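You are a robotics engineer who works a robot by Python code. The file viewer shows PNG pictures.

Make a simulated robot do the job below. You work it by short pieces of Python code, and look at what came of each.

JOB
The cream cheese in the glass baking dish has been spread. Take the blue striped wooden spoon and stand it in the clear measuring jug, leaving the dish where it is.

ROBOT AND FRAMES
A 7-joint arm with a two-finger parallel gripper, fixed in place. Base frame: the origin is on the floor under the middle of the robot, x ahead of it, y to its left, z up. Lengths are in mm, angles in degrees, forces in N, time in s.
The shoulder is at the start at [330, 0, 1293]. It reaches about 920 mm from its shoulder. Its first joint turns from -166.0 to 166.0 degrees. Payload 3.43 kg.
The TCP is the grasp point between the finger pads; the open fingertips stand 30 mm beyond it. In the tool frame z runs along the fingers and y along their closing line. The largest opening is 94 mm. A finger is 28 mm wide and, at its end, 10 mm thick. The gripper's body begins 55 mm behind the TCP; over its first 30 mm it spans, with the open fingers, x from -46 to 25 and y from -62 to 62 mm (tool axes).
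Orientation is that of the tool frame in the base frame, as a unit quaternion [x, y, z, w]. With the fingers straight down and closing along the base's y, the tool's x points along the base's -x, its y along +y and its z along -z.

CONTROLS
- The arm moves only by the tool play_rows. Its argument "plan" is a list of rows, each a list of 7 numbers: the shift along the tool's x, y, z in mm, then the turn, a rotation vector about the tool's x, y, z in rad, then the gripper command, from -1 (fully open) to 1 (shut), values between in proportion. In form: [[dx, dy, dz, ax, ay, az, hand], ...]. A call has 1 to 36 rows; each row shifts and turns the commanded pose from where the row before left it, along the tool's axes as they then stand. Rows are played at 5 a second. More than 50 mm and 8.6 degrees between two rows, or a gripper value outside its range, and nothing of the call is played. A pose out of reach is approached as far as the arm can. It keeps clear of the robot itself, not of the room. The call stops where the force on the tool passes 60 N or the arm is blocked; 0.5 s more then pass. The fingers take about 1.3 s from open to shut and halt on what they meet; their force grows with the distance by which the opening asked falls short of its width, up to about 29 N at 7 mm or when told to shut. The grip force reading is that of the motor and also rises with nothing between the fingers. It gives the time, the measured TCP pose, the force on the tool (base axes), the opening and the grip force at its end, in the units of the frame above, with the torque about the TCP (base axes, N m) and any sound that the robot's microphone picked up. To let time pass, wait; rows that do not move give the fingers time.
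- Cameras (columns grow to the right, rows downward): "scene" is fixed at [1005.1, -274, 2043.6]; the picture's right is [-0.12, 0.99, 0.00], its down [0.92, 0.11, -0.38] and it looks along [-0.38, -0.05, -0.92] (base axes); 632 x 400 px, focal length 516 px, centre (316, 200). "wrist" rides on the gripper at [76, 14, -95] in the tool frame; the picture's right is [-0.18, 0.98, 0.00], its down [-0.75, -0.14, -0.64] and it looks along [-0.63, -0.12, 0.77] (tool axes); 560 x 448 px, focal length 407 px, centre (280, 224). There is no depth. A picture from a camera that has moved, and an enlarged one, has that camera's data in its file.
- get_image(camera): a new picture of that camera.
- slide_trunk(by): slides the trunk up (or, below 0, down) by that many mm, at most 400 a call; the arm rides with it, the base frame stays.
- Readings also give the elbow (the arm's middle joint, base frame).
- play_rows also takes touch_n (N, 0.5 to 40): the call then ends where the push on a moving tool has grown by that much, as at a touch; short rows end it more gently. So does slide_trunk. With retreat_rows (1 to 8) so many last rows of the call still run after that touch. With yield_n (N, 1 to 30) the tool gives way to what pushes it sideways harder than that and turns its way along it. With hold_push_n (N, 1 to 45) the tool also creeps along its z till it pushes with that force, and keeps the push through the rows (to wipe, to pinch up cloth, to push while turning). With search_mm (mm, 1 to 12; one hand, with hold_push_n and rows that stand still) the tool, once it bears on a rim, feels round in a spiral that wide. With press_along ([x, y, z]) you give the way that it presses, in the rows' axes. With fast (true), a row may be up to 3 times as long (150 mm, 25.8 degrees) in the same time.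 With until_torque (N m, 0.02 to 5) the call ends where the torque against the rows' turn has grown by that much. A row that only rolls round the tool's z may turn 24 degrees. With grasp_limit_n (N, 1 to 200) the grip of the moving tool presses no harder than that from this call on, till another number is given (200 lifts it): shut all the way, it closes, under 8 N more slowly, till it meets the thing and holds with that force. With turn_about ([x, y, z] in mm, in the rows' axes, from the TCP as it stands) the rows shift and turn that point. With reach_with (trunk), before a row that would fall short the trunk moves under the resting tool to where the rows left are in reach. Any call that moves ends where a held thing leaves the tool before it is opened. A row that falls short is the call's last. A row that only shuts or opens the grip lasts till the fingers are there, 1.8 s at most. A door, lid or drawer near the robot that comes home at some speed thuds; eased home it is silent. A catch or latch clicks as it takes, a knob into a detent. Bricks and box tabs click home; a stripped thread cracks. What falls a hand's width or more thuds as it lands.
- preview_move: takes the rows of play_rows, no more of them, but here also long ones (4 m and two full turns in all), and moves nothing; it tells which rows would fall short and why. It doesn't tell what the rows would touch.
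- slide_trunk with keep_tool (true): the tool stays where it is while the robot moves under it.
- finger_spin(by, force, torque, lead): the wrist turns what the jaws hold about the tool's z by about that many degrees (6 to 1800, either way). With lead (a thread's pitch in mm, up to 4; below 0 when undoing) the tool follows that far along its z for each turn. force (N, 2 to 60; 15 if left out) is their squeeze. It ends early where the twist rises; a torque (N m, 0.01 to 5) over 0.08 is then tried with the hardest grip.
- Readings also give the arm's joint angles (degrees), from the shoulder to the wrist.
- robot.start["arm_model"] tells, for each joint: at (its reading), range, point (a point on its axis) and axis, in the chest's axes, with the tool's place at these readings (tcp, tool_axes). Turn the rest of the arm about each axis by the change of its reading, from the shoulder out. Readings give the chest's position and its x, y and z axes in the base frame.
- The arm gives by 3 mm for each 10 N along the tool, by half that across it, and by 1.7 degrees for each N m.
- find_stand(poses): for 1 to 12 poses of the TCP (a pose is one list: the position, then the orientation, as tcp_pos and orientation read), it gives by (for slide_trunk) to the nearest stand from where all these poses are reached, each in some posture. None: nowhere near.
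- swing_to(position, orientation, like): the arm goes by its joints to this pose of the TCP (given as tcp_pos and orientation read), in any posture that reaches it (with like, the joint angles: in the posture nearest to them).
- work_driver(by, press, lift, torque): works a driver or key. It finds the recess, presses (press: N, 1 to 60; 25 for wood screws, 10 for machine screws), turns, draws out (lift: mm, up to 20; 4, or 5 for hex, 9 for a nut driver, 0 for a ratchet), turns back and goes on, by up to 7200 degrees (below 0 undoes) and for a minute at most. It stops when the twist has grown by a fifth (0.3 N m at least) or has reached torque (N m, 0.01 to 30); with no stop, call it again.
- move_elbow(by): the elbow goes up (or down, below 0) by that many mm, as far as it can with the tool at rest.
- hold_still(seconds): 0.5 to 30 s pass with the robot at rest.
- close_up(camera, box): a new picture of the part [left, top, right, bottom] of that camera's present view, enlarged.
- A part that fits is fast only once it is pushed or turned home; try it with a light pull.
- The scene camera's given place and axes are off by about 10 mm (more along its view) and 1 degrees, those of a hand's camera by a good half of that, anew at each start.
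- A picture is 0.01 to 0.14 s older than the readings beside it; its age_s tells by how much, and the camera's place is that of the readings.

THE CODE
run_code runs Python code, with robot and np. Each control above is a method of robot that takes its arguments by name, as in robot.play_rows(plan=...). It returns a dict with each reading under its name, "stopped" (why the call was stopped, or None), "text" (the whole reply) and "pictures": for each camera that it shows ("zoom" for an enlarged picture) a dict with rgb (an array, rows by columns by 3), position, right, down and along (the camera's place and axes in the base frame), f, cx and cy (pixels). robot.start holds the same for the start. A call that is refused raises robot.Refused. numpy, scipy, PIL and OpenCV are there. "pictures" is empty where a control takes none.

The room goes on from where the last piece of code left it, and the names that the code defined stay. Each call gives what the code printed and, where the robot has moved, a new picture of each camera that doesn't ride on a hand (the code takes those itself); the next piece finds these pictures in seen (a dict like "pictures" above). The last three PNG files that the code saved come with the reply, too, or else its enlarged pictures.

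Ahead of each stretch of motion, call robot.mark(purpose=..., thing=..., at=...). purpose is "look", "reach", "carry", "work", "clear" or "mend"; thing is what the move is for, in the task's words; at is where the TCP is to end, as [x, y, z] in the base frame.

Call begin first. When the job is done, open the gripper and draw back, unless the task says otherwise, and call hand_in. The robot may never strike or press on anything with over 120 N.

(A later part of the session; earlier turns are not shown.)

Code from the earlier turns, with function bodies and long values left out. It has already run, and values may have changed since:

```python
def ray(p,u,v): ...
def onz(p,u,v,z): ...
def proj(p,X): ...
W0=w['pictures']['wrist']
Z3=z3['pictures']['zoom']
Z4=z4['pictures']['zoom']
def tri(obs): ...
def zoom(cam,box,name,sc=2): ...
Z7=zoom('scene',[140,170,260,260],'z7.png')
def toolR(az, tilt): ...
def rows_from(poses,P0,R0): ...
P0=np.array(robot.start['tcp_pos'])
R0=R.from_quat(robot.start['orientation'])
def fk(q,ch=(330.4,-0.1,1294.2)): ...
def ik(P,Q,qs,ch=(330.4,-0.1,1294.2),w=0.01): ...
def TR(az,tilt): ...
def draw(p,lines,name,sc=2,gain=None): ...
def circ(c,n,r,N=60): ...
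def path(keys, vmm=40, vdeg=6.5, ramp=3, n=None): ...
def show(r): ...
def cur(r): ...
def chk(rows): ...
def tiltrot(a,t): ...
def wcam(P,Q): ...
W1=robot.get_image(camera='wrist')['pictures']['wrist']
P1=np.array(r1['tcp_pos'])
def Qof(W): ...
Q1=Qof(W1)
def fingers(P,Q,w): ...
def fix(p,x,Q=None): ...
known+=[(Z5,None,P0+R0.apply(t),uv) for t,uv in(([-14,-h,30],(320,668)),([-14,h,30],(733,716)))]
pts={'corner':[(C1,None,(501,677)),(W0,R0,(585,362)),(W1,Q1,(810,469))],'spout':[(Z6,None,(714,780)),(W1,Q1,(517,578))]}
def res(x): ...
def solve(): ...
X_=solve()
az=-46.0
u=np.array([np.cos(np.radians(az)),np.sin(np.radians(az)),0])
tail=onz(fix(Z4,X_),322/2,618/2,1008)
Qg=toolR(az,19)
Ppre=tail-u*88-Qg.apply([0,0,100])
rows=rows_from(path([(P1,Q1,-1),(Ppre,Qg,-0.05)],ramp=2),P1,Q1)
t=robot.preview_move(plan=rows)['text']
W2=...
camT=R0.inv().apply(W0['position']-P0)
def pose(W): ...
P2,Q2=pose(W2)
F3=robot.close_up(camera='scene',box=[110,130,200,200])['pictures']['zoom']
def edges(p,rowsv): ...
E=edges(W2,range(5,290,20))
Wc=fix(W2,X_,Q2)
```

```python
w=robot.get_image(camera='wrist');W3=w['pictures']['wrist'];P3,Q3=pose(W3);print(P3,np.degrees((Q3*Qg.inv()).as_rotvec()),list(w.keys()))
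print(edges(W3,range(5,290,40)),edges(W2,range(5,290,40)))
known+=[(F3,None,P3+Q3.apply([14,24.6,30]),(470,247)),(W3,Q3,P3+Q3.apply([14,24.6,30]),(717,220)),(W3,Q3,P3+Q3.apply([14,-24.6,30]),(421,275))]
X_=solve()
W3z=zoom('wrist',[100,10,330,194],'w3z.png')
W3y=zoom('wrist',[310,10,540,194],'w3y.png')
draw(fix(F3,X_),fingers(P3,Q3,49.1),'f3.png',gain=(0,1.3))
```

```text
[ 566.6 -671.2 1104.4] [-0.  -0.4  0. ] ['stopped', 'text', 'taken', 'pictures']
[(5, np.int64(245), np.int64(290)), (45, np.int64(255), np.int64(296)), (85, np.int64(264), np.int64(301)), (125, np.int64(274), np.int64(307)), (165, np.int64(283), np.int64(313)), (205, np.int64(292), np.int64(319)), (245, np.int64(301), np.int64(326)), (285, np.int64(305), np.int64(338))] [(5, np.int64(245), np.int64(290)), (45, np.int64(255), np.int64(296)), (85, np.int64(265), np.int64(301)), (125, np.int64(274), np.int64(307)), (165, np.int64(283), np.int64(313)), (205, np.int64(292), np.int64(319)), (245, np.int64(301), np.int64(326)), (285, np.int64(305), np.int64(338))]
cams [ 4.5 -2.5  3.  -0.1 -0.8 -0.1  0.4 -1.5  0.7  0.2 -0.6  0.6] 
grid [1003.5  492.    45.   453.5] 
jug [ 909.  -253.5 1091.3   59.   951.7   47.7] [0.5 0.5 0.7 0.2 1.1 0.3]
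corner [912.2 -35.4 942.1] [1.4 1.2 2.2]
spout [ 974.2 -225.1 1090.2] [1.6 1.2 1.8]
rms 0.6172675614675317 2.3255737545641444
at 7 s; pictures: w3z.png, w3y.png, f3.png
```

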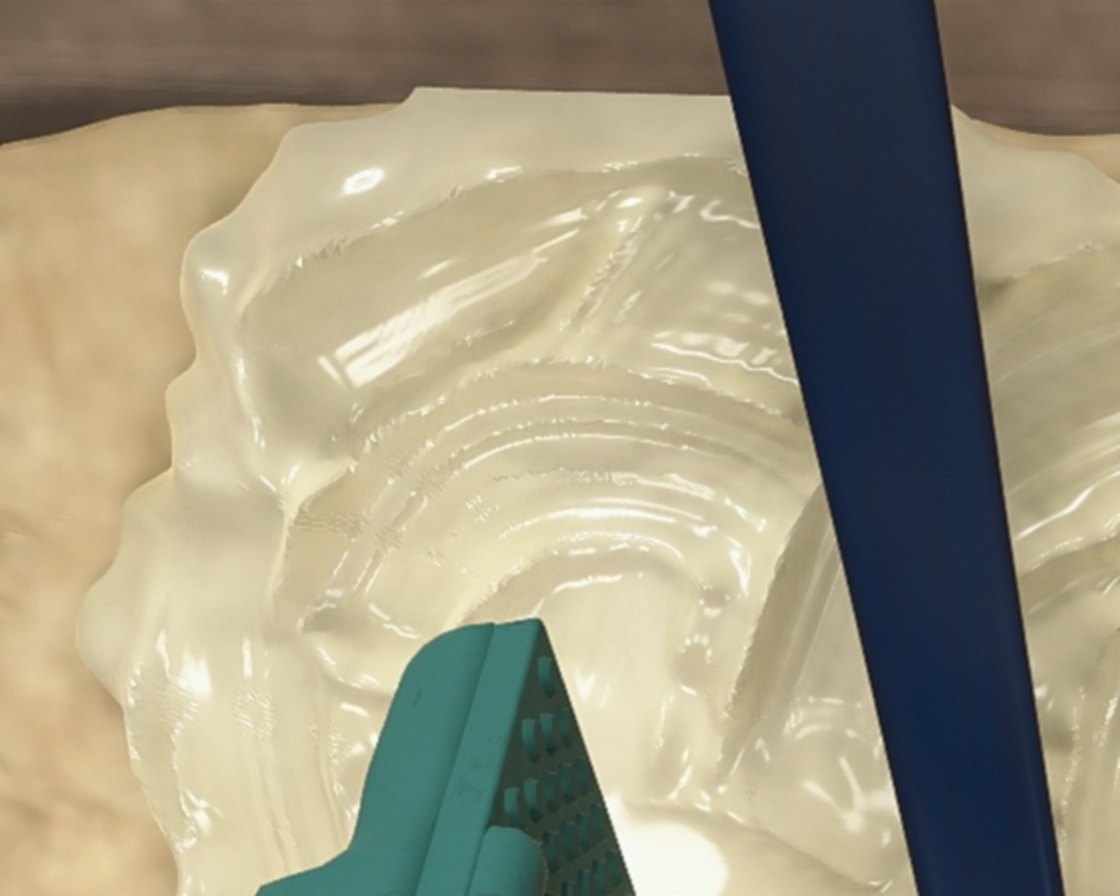

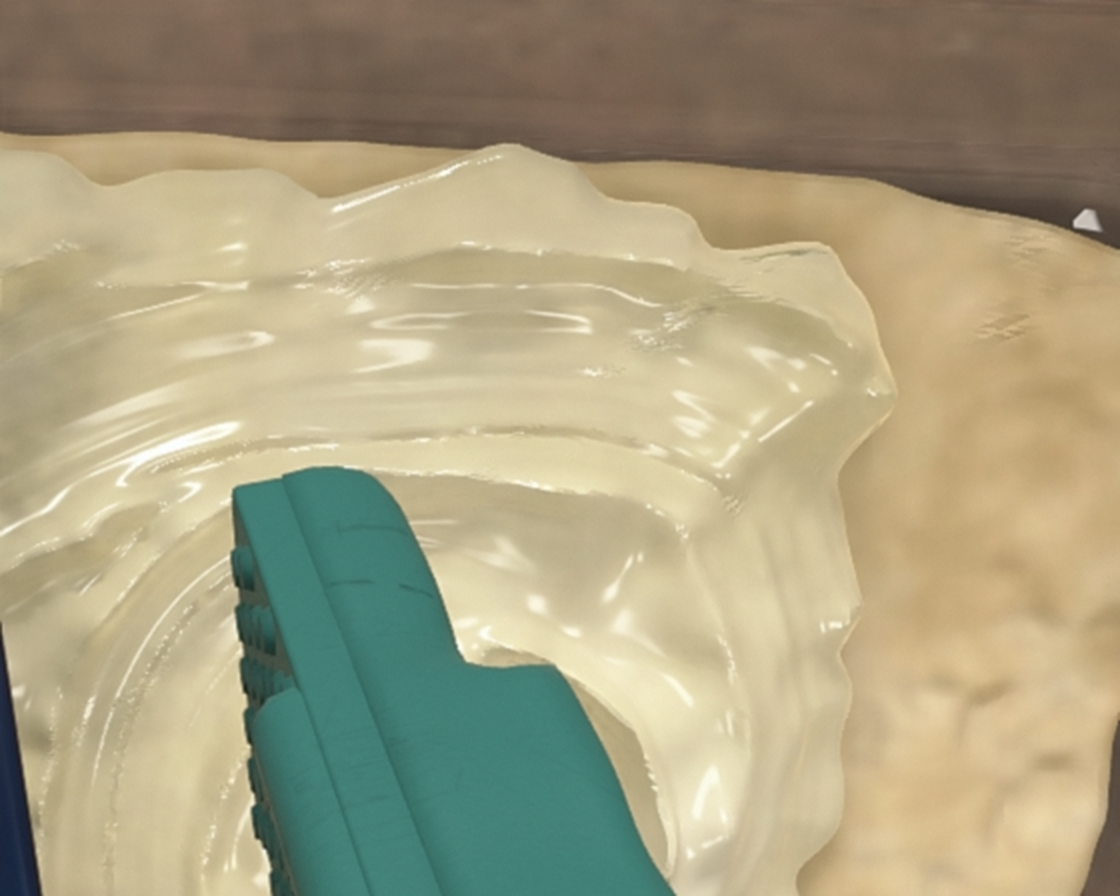

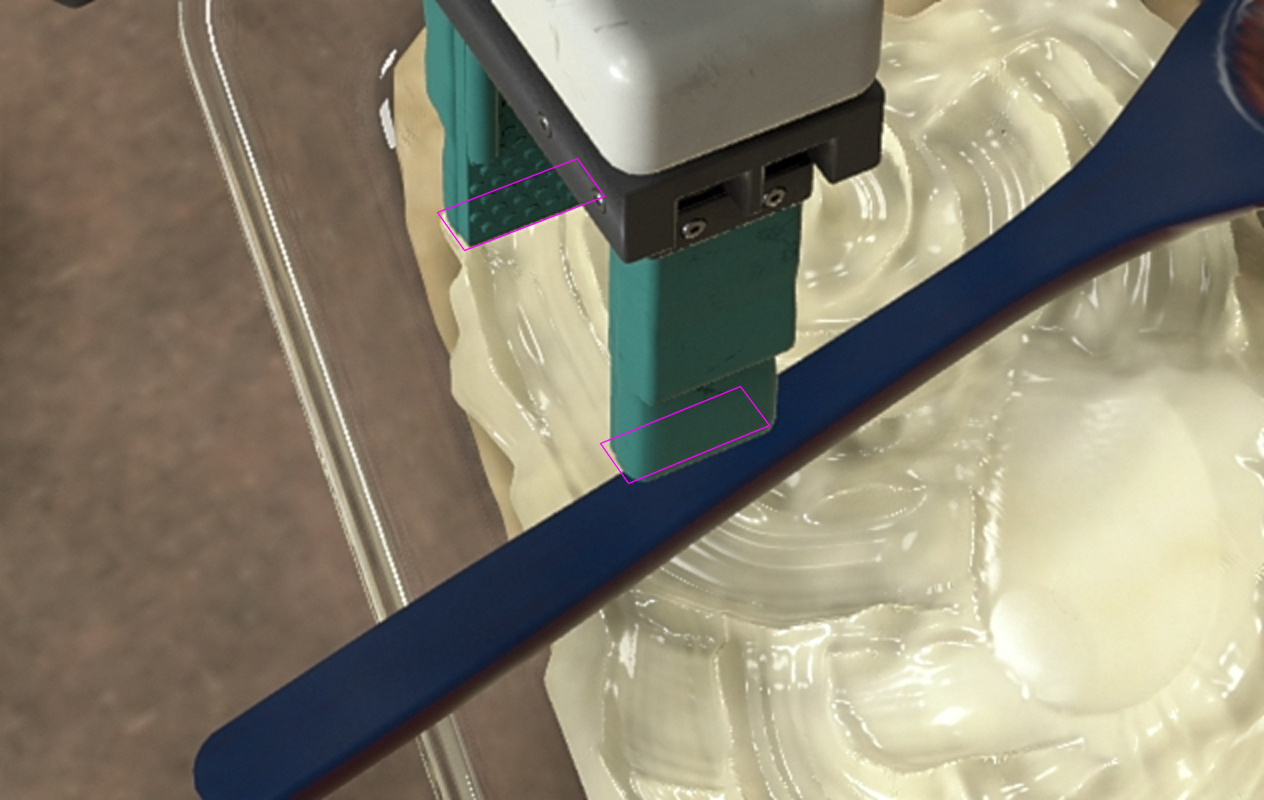

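```python
pts.update(c1=[(W3z,Q3,(415,88)),(Z7,None,(243,385))],c2=[(W3z,Q3,(173,468)),(Z7,None,(443,428))],c3=[(W3y,Q3,(510,145)),(Z4,None,(567,215))],c4=[(W3y,Q3,(825,245)),(Z4,None,(557,50))],c5=[(W3z,Q3,(303,628)),(Z7,None,(497,323))])
X_=solve()
Wc=fix(W3,X_,Q3);Fc=fix(Z4,X_)
def plane(p,a,b):
    o,d1=ray(p,a[0]/2,a[1]/2);_,d2=ray(p,b[0]/2,b[1]/2);return o,np.cross(d1,d2)
def hit(p,uv,pl):
    o,d=ray(p,*uv);return o+d*((pl[0]-o)@pl[1])/(d@pl[1])
far=plane(Fc,(400,512),(1040,110));near=plane(Fc,(450,617),(1100,175))
for v,a,b in edges(W3,range(5,250,40)):
    print(v,'far top',hit(Wc,(b,v+.5),far),'near bottom',hit(Wc,(a,v+.5),near))
for zs in (1003,1008,1013):
  print(zs,'tail',onz(Fc,322/2,618/2,zs),'head',onz(fix(Z3,X_),922/2,275/2,zs),'rim',onz(Fc,522/2,430/2,zs-9),onz(Fc,572/2,560/2,zs-9),'headw',np.linalg.norm(onz(fix(Z3,X_),660/2,275/2,zs)-onz(fix(Z3,X_),790/2,490/2,zs)))
```

```text
cams [ 4.5 -2.6  2.9 -0.1 -0.8 -0.1  0.4 -1.5  0.7  0.1 -0.6  0.6] 
grid [1003.5  492.2   45.   453.5] 
jug [ 909.  -253.5 1091.3   59.   951.7   47.7] [0.5 0.5 0.7 0.2 1.1 0.3]
corner [912.2 -35.3 942.1] [1.4 1.2 2.2]
spout [ 974.2 -225.1 1090.2] [1.6 1.2 1.8]
c1 [ 656.6 -683.7  962.3] [1.  0.7 3.5]
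c2 [ 661.2 -628.7  965.2] [1. 1. 3.]
c3 [ 544.8 -749.1  969.5] [1.5 1.4 7.5]
c4 [ 508.7 -760.4  969.3] [ 3.3  2.3 10.1]
c5 [ 636.7 -621.9  970.8] [0.8 1.1 3.1]
rms 0.5836262087390417 2.3353874935717047
5 far top [ 606.9 -722.6 1014.4] near bottom [ 624.8 -711.7 1008.9]
45 far top [ 595.5 -710.6 1014.5] near bottom [ 612.1 -700.  1008.2]
85 far top [ 583.7 -697.6 1015.3] near bottom [ 598.8 -687.1 1008.1]
125 far top [ 570.8 -684.  1015.5] near bottom [ 584.1 -673.6 1007.3]
165 far top [ 556.9 -669.4 1015.6] near bottom [ 568.8 -658.8 1007.1]
205 far top [ 542.1 -653.7 1015.8] near bottom [ 552.3 -642.9 1007. ]
245 far top [ 525.4 -636.9 1015.1] near bottom [ 534.6 -625.8 1006.9]
1003 tail [ 647.6 -759.7 1003. ] head [ 432.9 -538.1 1003. ] rim [ 601.3 -735.4  994. ] [ 626.9 -718.9  994. ] headw 57.287858766777944
1008 tail [ 649.3 -757.4 1008. ] head [ 435.7 -536.9 1008. ] rim [ 603.2 -733.2  999. ] [ 628.8 -716.8  999. ] headw 57.01335983654374
1013 tail [ 651.1 -755.  1013. ] head [ 438.4 -535.6 1013. ] rim [ 605.2 -731.  1004. ] [ 630.6 -714.7 1004. ] headw 56.73886090630954
at 7 s; pictures: none, as the robot has not moved
```

```python
az=-45.2;u=np.array([np.cos(np.radians(az)),np.sin(np.radians(az)),0])
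Sg=np.array([594.2,-695.4,1011.3]);Qg=toolR(az,19);G=Sg-Qg.apply([0,0,14])
rows=rows_from(path([(P3,Q3,-0.05),(G,Qg,-0.05)],vmm=20,ramp=2),P3,Q3);chk(rows)
t=robot.preview_move(plan=rows)['text'];print(G,t)
if t.startswith('every'):
    robot.mark(purpose='reach',thing='blue striped wooden spoon',at=G.round().tolist())
    r3=robot.play_rows(plan=rows);show(r3)
    W4=robot.get_image(camera='wrist')['pictures']['wrist'];P4,Q4=pose(W4);print(P4,Q4.inv().apply(Sg-P4),np.degrees((Q4*Qg.inv()).as_rotvec()))
    draw(fix(W4,X_,Q4),fingers(P4,Q4,49.1)+[([Sg+u*80,Sg-u*100],(255,0,0))],'w4.png')
    F4=zoom('scene',[100,115,245,215],'f4.png')
```

```text
7 rows, max 17.2 0.2
[ 591.  -692.2 1024.5] every row is in reach
None {'time_s': 8.4, 'tcp_pos': [588.4, -687.5, 1025.2], 'orientation': [0.911, -0.378, 0.151, 0.063], 'ft_force': [-0.4, -0.3, 0.3], 'ft_torque': [0.01, -0.02, -0.02], 'gripper_width': 49.1, 'grip_force': 0.0, 'joint angles': [95.4, 80.1, -86.0, 60.3, 76.1, -70.0, -169.5], 'elbow': [330.9, -366.4, 1228.7], 'chest position': [330.7, -1.2, 1292.2]}
[ 590.7 -691.1 1025.8] [ 0.5  0.5 15.5] [0.1 0.1 0.2]
at 8 s; pictures: scene, w4.png, f4.png
```

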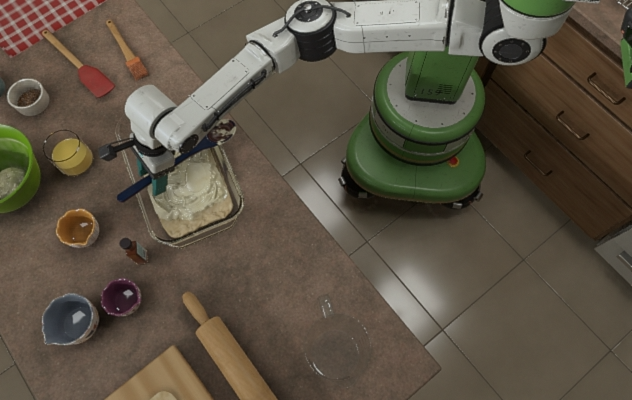

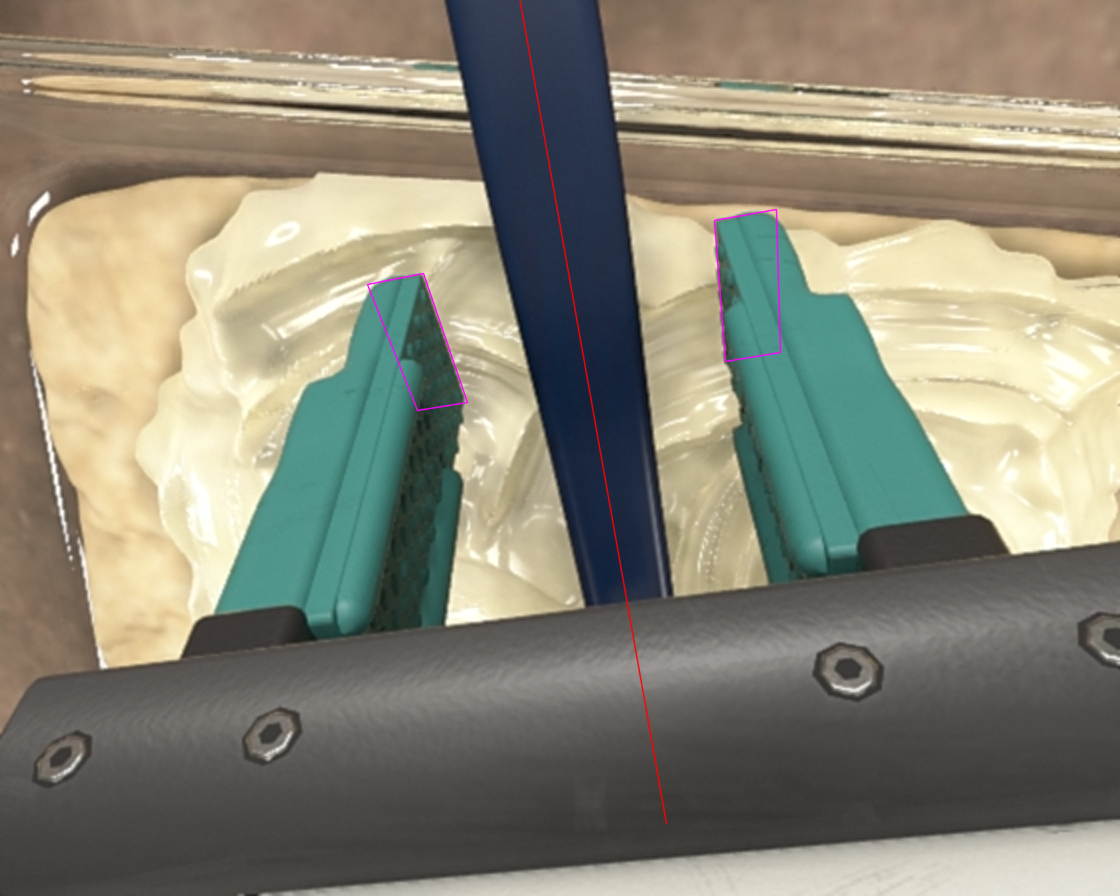

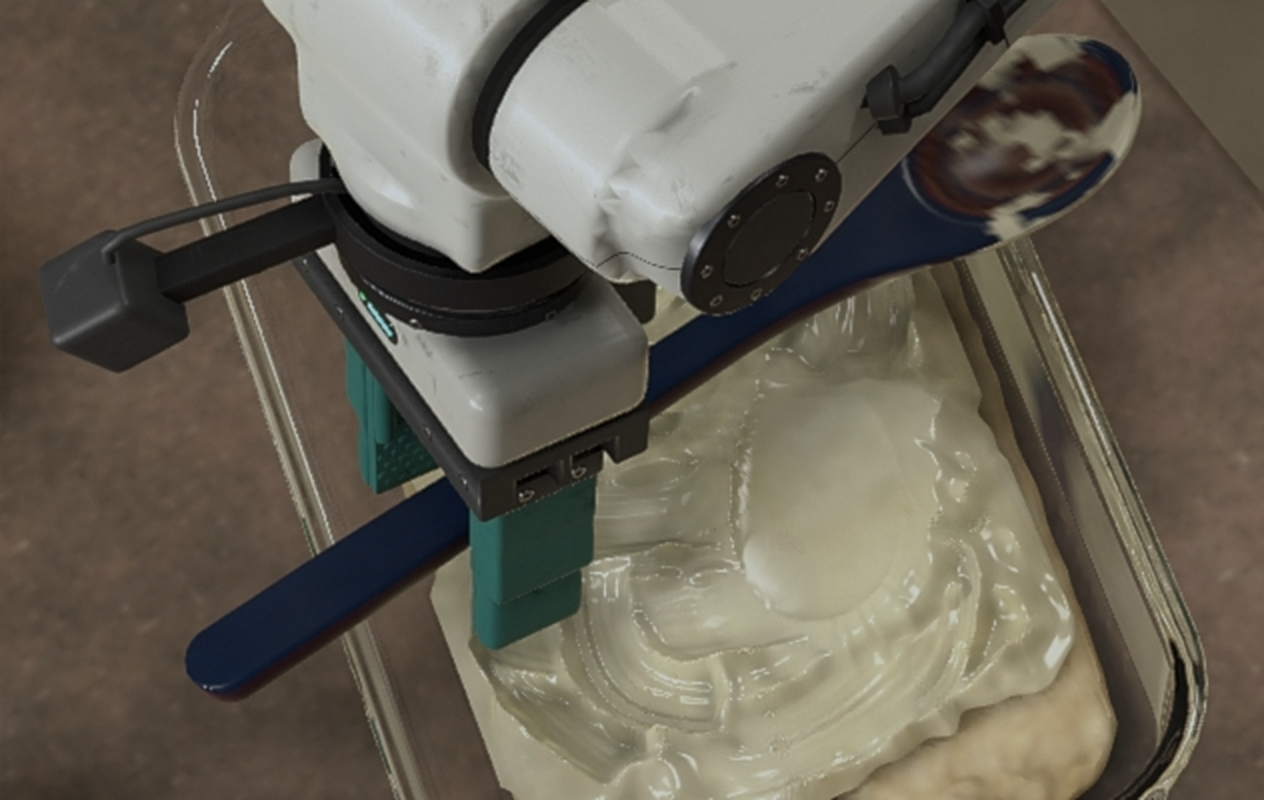

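```python
n=np.cross([0,0,1],u)
for W,Q,rr in((W3,Q3,range(25,130,20)),(W4,Q4,range(70,260,30))):
  Wc=fix(W,X_,Q);o=[]
  for v,a,b in edges(W,rr):
    A=onz(Wc,a,v+.5,1013);B=onz(Wc,b,v+.5,1013);m=(A+B)/2;o.append([(m-Sg)@u,(m-Sg)@n,abs((A-B)@n)])
  print(np.array(o).T)
robot.mark(purpose='reach',thing='blue striped wooden spoon',at=G.round().tolist())
r4=robot.play_rows(plan=[[0,0,0,0,0,0,1]]);show(r4)
W5=robot.get_image(camera='wrist')['pictures']['wrist'];P5,Q5=pose(W5);print(P5);draw(W5,[],'w5.png')
F5=zoom('scene',[100,115,245,215],'f5.png')
```

```text
[[ 22.2  13.6   4.9  -4.2 -13.7 -23.4]
 [ -0.3  -0.4  -0.3  -0.2  -0.3  -0.4]
 [ 19.3  18.7  17.6  17.4  16.8  16.1]]
[[ 34.4  25.9  16.8   7.3  -2.7 -13.3 -24.5]
 [ -0.2  -0.2  -0.2  -0.4  -0.3  -0.4  -0.4]
 [ 20.2  19.5  19.1  18.4  17.6  16.5  15.9]]
None {'time_s': 9.6, 'tcp_pos': [589.3, -687.2, 1026.8], 'orientation': [0.911, -0.378, 0.149, 0.063], 'ft_force': [-0.1, -0.7, 0.7], 'ft_torque': [0.05, 0.03, 0.02], 'gripper_width': 18.2, 'grip_force': 29.1, 'joint angles': [95.2, 80.2, -86.0, 60.0, 76.2, -70.2, -169.7], 'elbow': [334.1, -368.5, 1230.0], 'chest position': [330.7, -1.1, 1292.2]}
[ 590.2 -690.7 1026.4]
at 10 s; pictures: scene, w5.png, f5.png
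```

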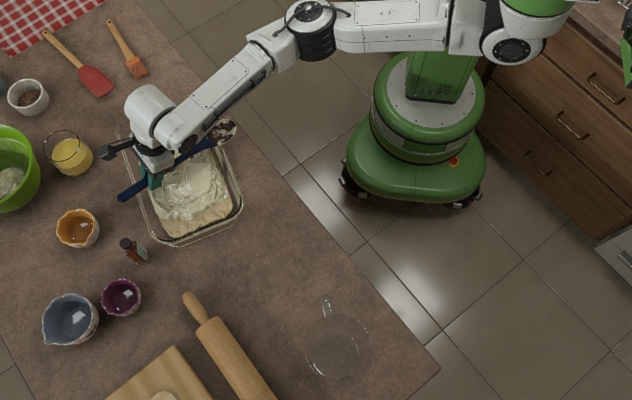

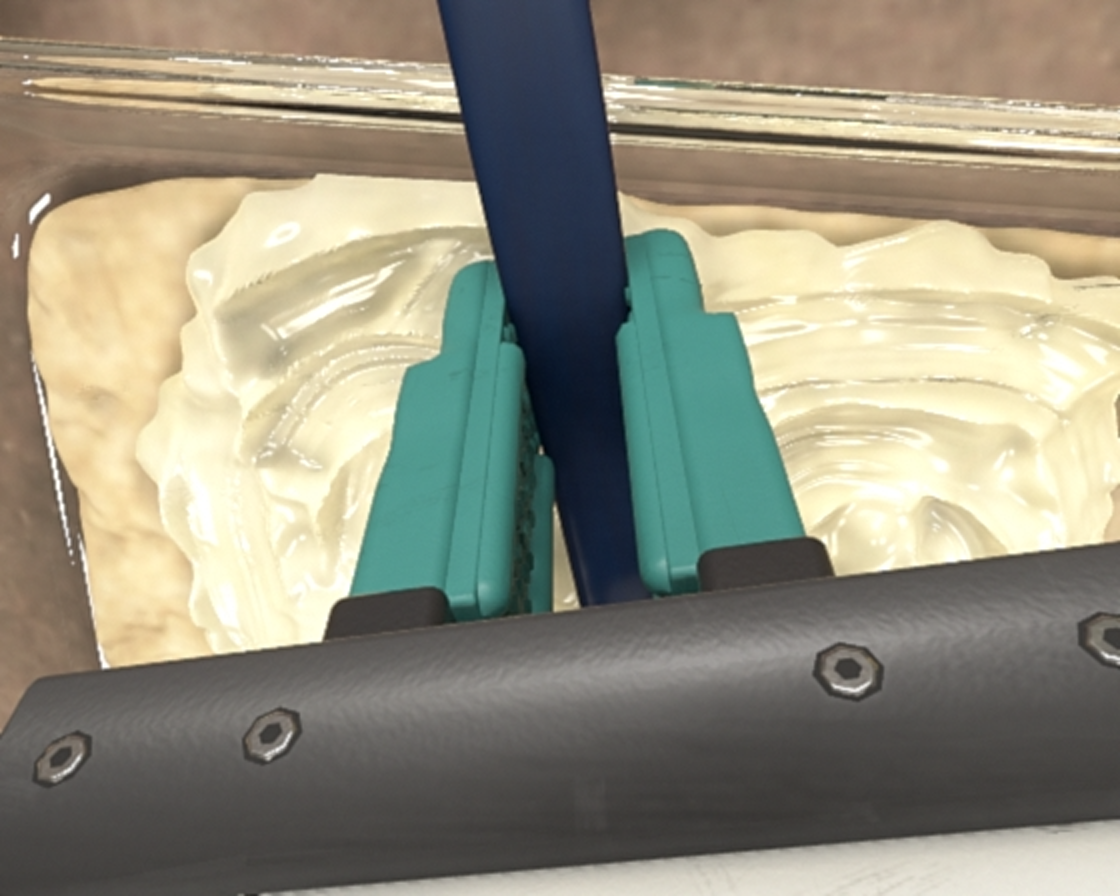

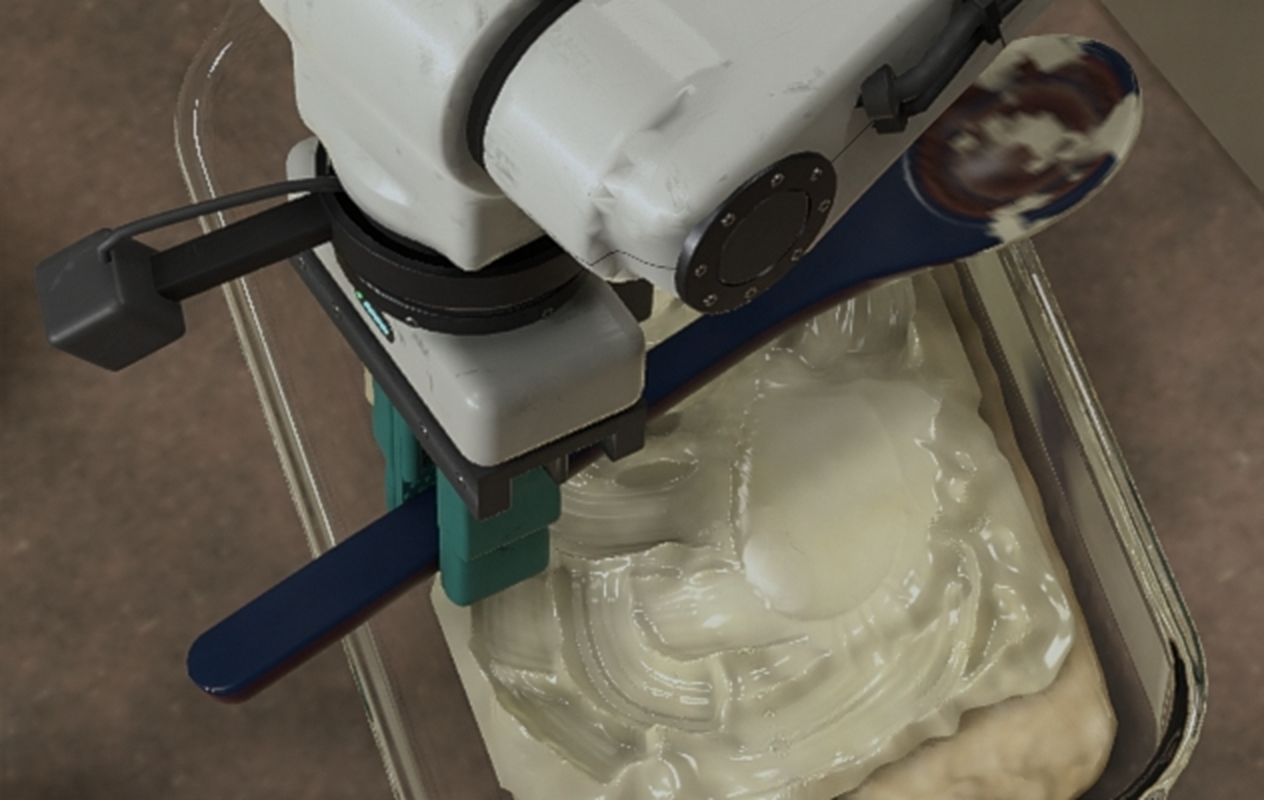

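```python
tipT=Q5.inv().apply(np.array([437.2,-536.5,1009.5])-P5);tailT=Q5.inv().apply(np.array([652,-754,1012])-P5);SgT=Q5.inv().apply(Sg-P5);print(tipT,tailT,SgT)
PL=P5+[8,10,70]
rows=rows_from(path([(P5,Q5,1),(P5+[0,1,28],Q5,1),(PL,Q5,1)],vmm=18,ramp=2),P5,Q5);chk(rows)
t=robot.preview_move(plan=rows)['text'];print(t)
if t.startswith('every'):
    robot.mark(purpose='carry',thing='blue striped wooden spoon',at=PL.round().tolist())
    r5=robot.play_rows(plan=rows);show(r5)
    W6=robot.get_image(camera='wrist')['pictures']['wrist'];P6,Q6=pose(W6);print(P6);draw(W6,[],'w6.png')
    print(np.array(edges(W5,range(5,110,25))).T,np.array(edges(W6,range(5,110,25))).T)
    F6=zoom('scene',[90,100,255,215],'f6.png')
    draw(fix(F6,X_),[([P6+Q6.apply(t_)],(255,0,0)) for t_ in(tipT,tailT)],'f6.png')
```

```text
[-211.1   -0.6  -53.8] [79.1  1.  42.1] [ 1.   0.5 16.3]
6 rows, max 17.9 0.0
every row is in reach
None {'time_s': 11.2, 'tcp_pos': [596.1, -679.1, 1095.7], 'orientation': [0.911, -0.378, 0.151, 0.063], 'ft_force': [-0.1, 0.0, -0.9], 'ft_torque': [-0.05, -0.03, 0.0], 'gripper_width': 18.2, 'grip_force': 28.9, 'joint angles': [96.5, 85.2, -83.5, 65.0, 78.6, -75.5, -166.5], 'elbow': [322.7, -370.8, 1267.3], 'chest position': [331.0, -0.6, 1293.2]}
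[ 597.  -681.6 1095.4]
[[  5  30  55  80 105]
 [220 226 231 237 243]
 [294 298 302 305 308]] [[  5  30  55  80 105]
 [220 226 231 237 243]
 [294 298 302 305 308]]
at 11 s; pictures: scene, w6.png, f6.png
```

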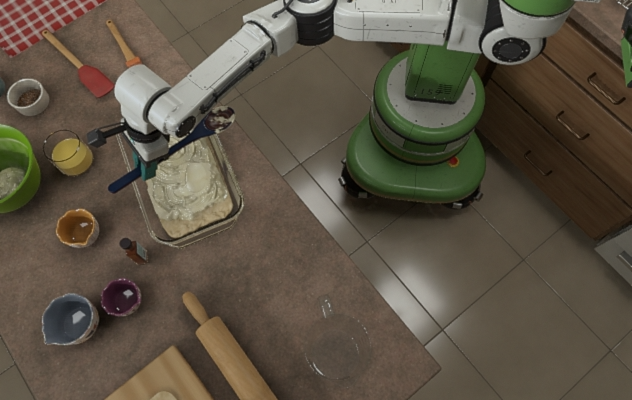

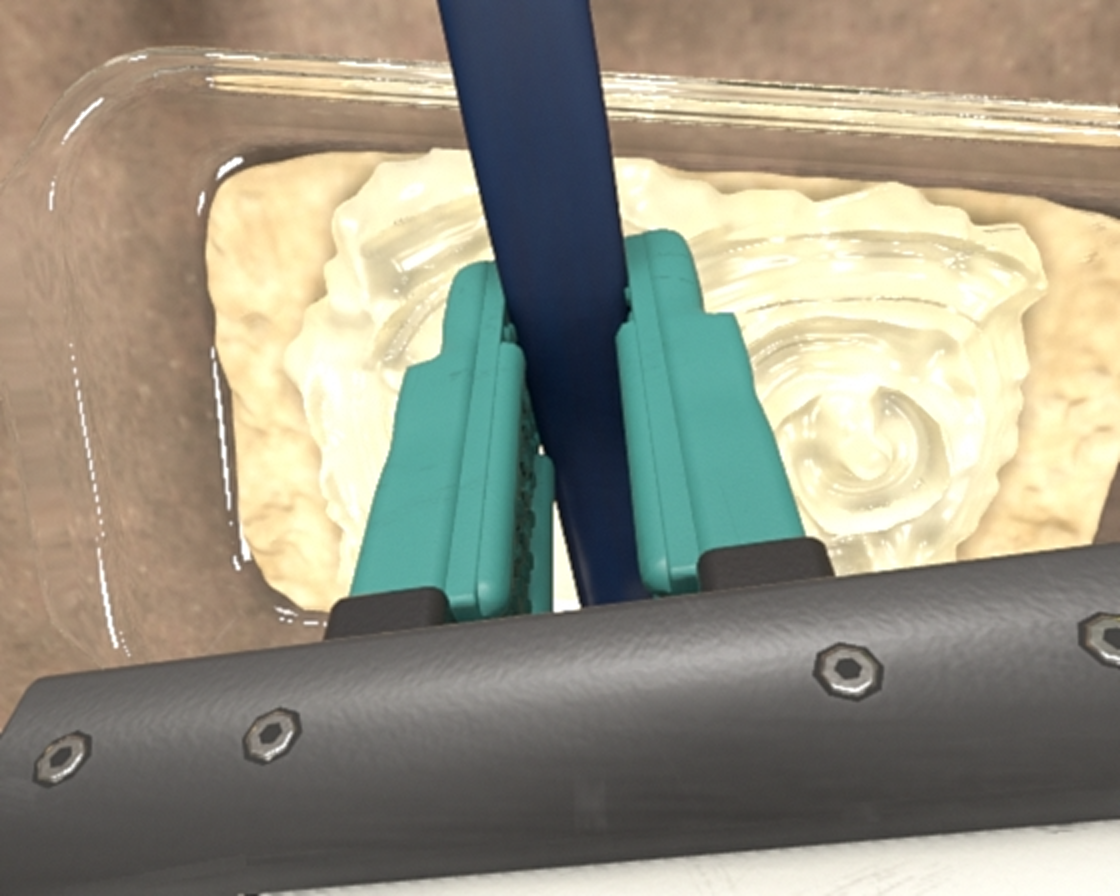

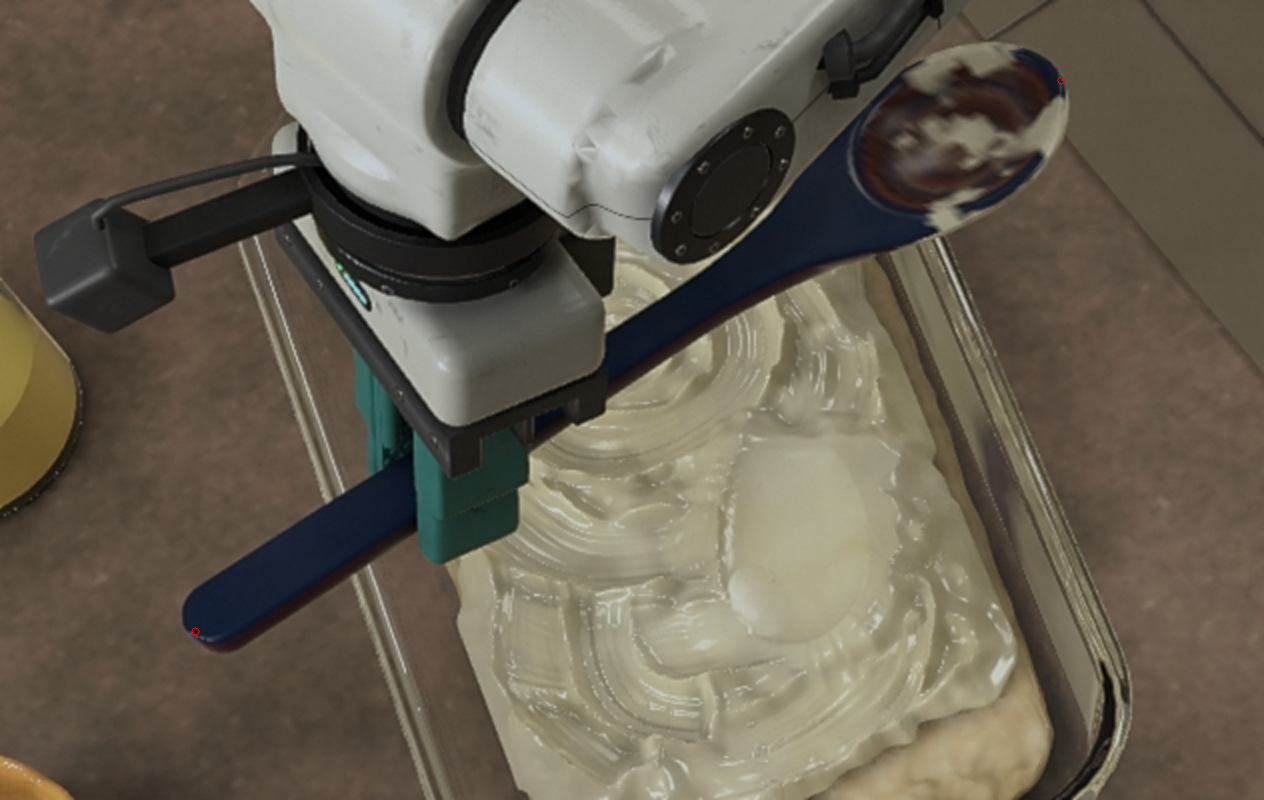

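```python
J=np.array([909.,-253.5,0]);AZ=-45;e=np.array([np.cos(np.radians(AZ)),np.sin(np.radians(AZ)),0])
def at_tip(r,z,phi):
    Q=toolR(AZ,phi+18.7);return J+e*r+[0,0,z]-Q.apply(tipT),Q
PA,QA=at_tip(0,1128,60)
Qmid=toolR(AZ,44);Pmid=np.array([660,-400,1140.])-Qmid.apply(tipT)
ps=path([(P6,Q6,1),(Pmid,Qmid,1),(PA,QA,1)],vmm=34,vdeg=5,ramp=3)
print(np.array([np.r_[P,P+Q.apply(tipT)] for P,Q,g in ps]))
rows=rows_from(ps,P6,Q6);chk(rows)
PB,QB=at_tip(-38,958,57)
t=robot.preview_move(plan=rows_from(ps+[(PB,QB,1)],P6,Q6))['text'];print(t)
if t.startswith('every'):
    robot.mark(purpose='carry',thing='blue striped wooden spoon',at=PA.round().tolist())
    r6=robot.play_rows(plan=rows);show(r6)
    W7=robot.get_image(camera='wrist')['pictures']['wrist'];P7,Q7=pose(W7);print(P7,PA,P7+Q7.apply(tipT))
    JL=[(circ(J+[0,0,1091.3],[0,0,1],59),(0,255,0)),(circ(J+[0,0,951.7],[0,0,1],47.7),(0,255,255))]
    draw(fix(W7,X_,Q7),JL,'w7.png')
    print(np.array(edges(W7,range(5,110,25))).T)
    F7=zoom('scene',[220,260,440,400],'f7.png')
    draw(fix(F7,X_),JL+[([P7+Q7.apply(t_)],(255,0,0)) for t_ in(tipT,tailT)],'f7.png')
```

```text
[[ 602.6 -678.  1100.2  449.8 -524.  1080.3]
 [ 613.7 -670.6 1109.7  461.3 -517.  1084.6]
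 [ 630.5 -659.6 1124.   478.7 -506.7 1091.3]
 [ 652.7 -644.7 1142.8  502.2 -493.1 1100.1]
 [ 674.9 -629.5 1161.2  525.9 -479.4 1108.8]
 [ 696.9 -613.8 1179.1  549.8 -465.6 1116.9]
 [ 718.9 -597.5 1196.2  574.  -451.6 1124.2]
 [ 740.6 -580.4 1212.5  598.3 -437.2 1130.5]
 [ 762.1 -562.5 1227.7  623.  -422.5 1135.5]
 [ 783.4 -543.6 1241.8  648.  -407.3 1139. ]
 [ 804.4 -523.5 1254.5  673.5 -391.7 1140.7]
 [ 825.1 -502.3 1265.9  699.4 -375.7 1140.8]
 [ 845.6 -480.1 1276.1  725.9 -359.5 1139.7]
 [ 865.9 -457.  1285.3  752.9 -343.2 1137.8]
 [ 886.  -433.2 1293.6  780.4 -326.8 1135.5]
 [ 905.9 -408.8 1301.2  808.4 -310.4 1133. ]
 [ 925.8 -383.9 1308.2  836.8 -294.1 1130.8]
 [ 945.5 -358.7 1314.9  865.6 -277.8 1129.1]
 [ 960.3 -339.6 1319.7  887.3 -265.6 1128.3]
 [ 970.2 -326.9 1322.9  901.7 -257.5 1128. ]
 [ 975.1 -320.5 1324.5  909.  -253.5 1128. ]]
21 rows, max 32.7 4.0
every row is in reach
None {'time_s': 15.9, 'tcp_pos': [979.0, -316.8, 1320.2], 'orientation': [0.715, -0.296, 0.585, 0.243], 'ft_force': [-0.1, -0.2, -1.4], 'ft_torque': [-0.02, 0.02, 0.01], 'gripper_width': 18.2, 'grip_force': 29.1, 'joint angles': [62.7, 90.5, -90.0, 95.9, 12.0, -78.5, -92.3], 'elbow': [530.9, -313.7, 1297.2], 'chest position': [329.7, -0.2, 1294.5]}
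[ 978.9 -319.4 1322.3] [ 975.1 -320.5 1324.5] [ 912.8 -252.6 1125.7]
[[  5  30  55  80 105]
 [221 226 231 237 243]
 [294 298 302 305 309]]
at 16 s; pictures: scene, w7.png, f7.png
```

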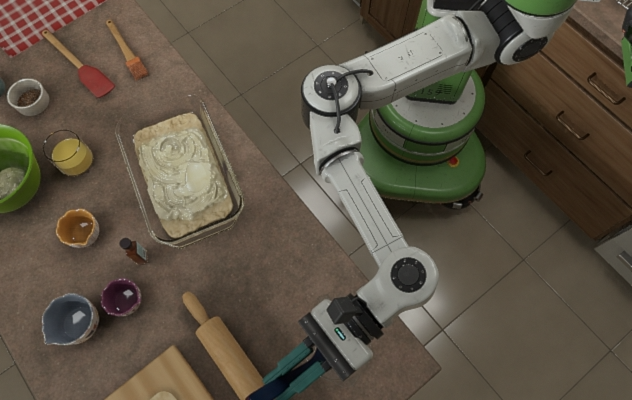

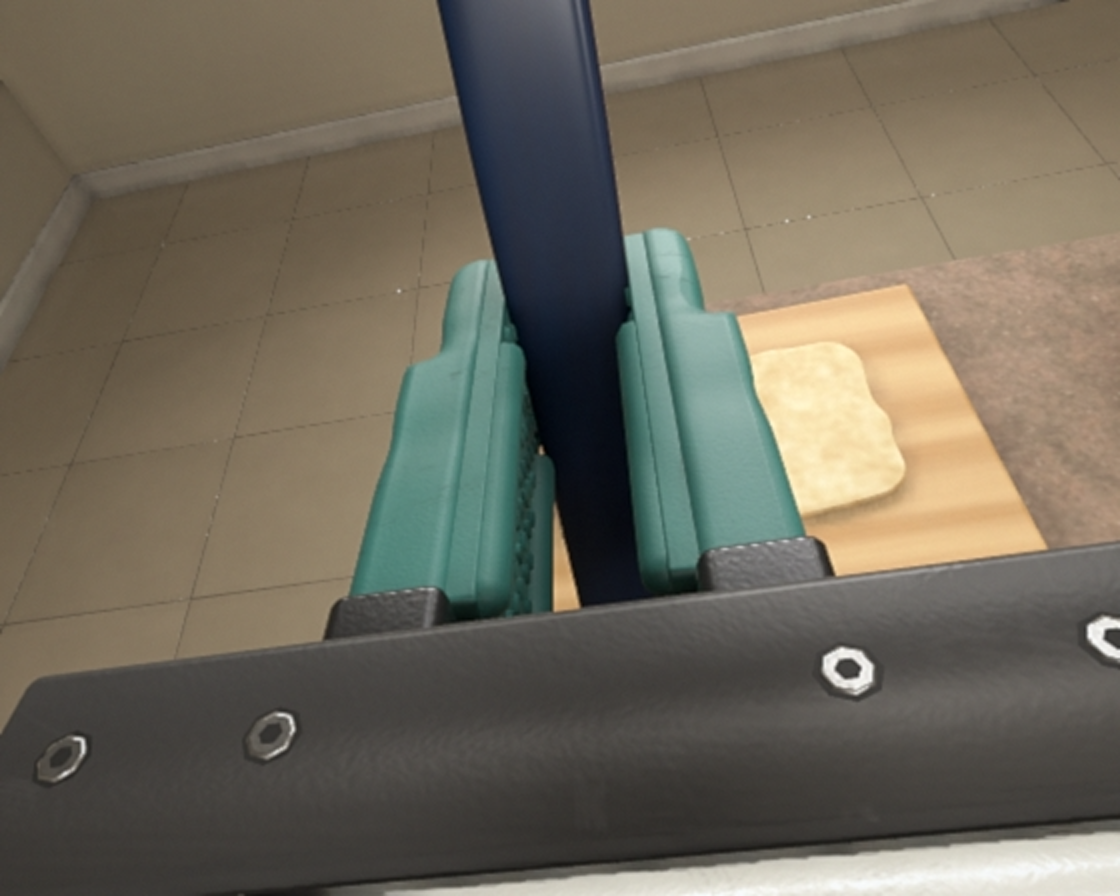

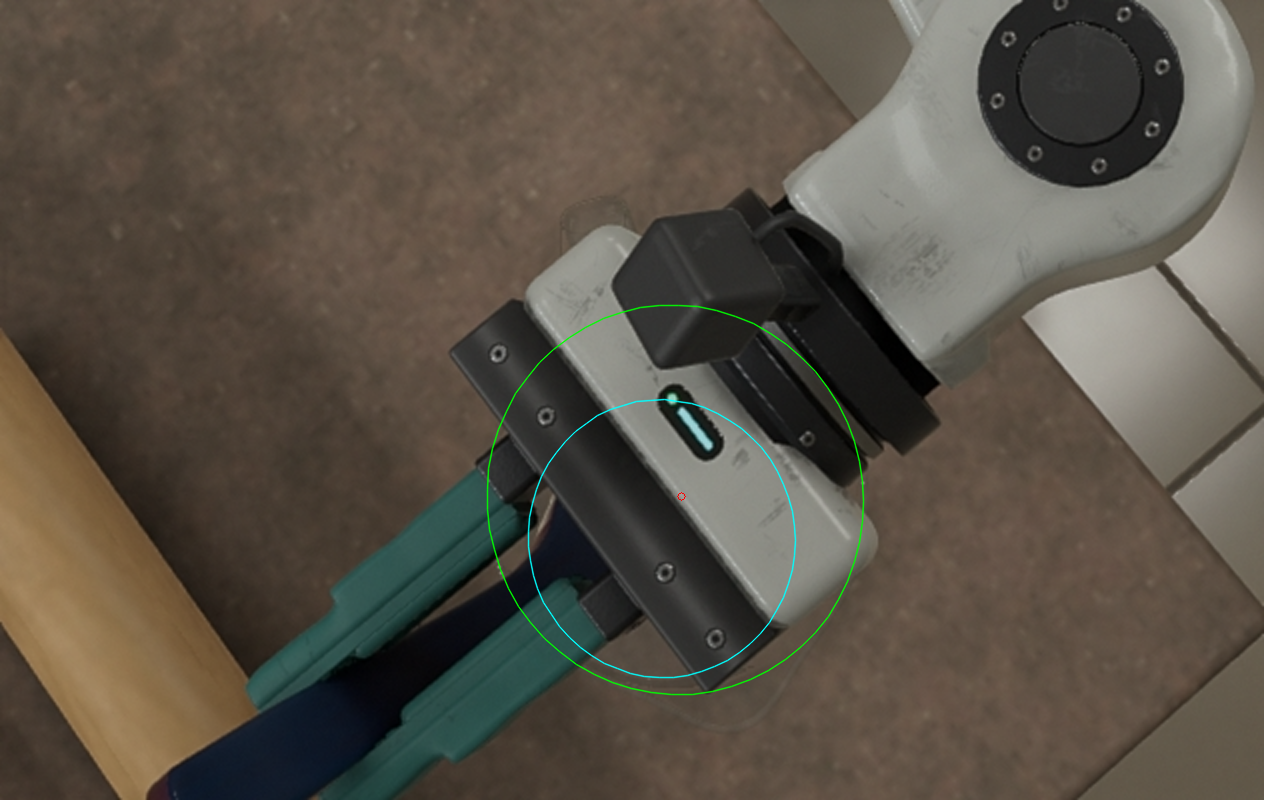

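```python
draw(fix(F7,X_),JL+fingers(P7,Q7,18.2),'f7.png')
PB,QB=at_tip(-35,974,57.3)
ps=path([(P7,Q7,1),(PB,QB,1)],vmm=22,ramp=2)
for P,Q,g in ps:
    tp=P+Q.apply(tipT);gp=P+Q.apply(SgT);k=(1091-tp[2])/(gp[2]-tp[2]);x=tp+k*(gp-tp)
    print(round((tp-J)@e,1),round(tp[2],1),'at rim r',round((x-J)@e,1),'s',round(k*223))
rows=rows_from(ps,P7,Q7);chk(rows)
t=robot.preview_move(plan=rows)['text'];print(t)
if t.startswith('every'):
    robot.mark(purpose='carry',thing='blue striped wooden spoon',at=PB.round().tolist())
    r7=robot.play_rows(plan=rows);show(r7);print(r7['text'][-300:])
    W8=robot.get_image(camera='wrist')['pictures']['wrist'];P8,Q8=pose(W8);print(P8,PB,P8+Q8.apply(tipT))
    draw(fix(W8,X_,Q8),JL,'w8.png')
    print(np.array(edges(W8,range(5,110,25))).T)
    F8=zoom('scene',[250,280,420,400],'f8.png')
    draw(fix(F8,X_),JL+fingers(P8,Q8,18.2)+[([P8+Q8.apply(t_)],(255,0,0)) for t_ in(tipT,tailT)],'f8.png',gain=(10,1.7))
```

```text
0.5 1119.4 at rim r -15.7 s -33
-2.6 1106.7 at rim r -11.6 s -18
-7.2 1087.8 at rim r -5.3 s 4
-11.9 1068.8 at rim r 1.3 s 26
-16.5 1049.8 at rim r 8.2 s 48
-21.1 1030.8 at rim r 15.4 s 70
-25.8 1011.9 at rim r 22.9 s 93
-30.4 992.9 at rim r 30.8 s 115
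-33.5 980.3 at rim r 36.2 s 131
-35.0 974.0 at rim r 38.9 s 138
10 rows, max 19.9 0.3
every row is in reach
None {'time_s': 18.3, 'tcp_pos': [957.3, -300.8, 1163.5], 'orientation': [0.728, -0.3, 0.569, 0.238], 'ft_force': [0.4, 0.5, -1.2], 'ft_torque': [0.0, 0.02, 0.0], 'gripper_width': 18.2, 'grip_force': 28.9, 'joint angles': [65.1, 78.1, -100.8, 98.6, -1.0, -79.1, -84.0], 'elbow': [515.1, -313.9, 1208.3], 'chest position': [330.2, -0.6, 1292.7]}
: [65.1, 78.1, -100.8, 98.6, -1.0, -79.1, -84.0]
elbow: [515.1, -313.9, 1208.3]
joints allow a turn about the tool's z of: [320.0, -130.0]
trunk travel left (down, up): [-488.0, 122.0]
chest position: [330.2, -0.6, 1292.7]
chest axes: [[1.0, 0.0, -0.0002], [0.0, 1.0, 0.0001], [0.0002, -0.0001, 1.0]]
[ 957.1 -302.2 1164.7] [ 956.8 -302.2 1165.8] [ 884.6 -229.7  972.5]
[[  5  30  55  80 105]
 [221 226 231 238 243]
 [294 298 301 305 308]]
at 18 s; pictures: scene, f7.png, w8.png, f8.png
```

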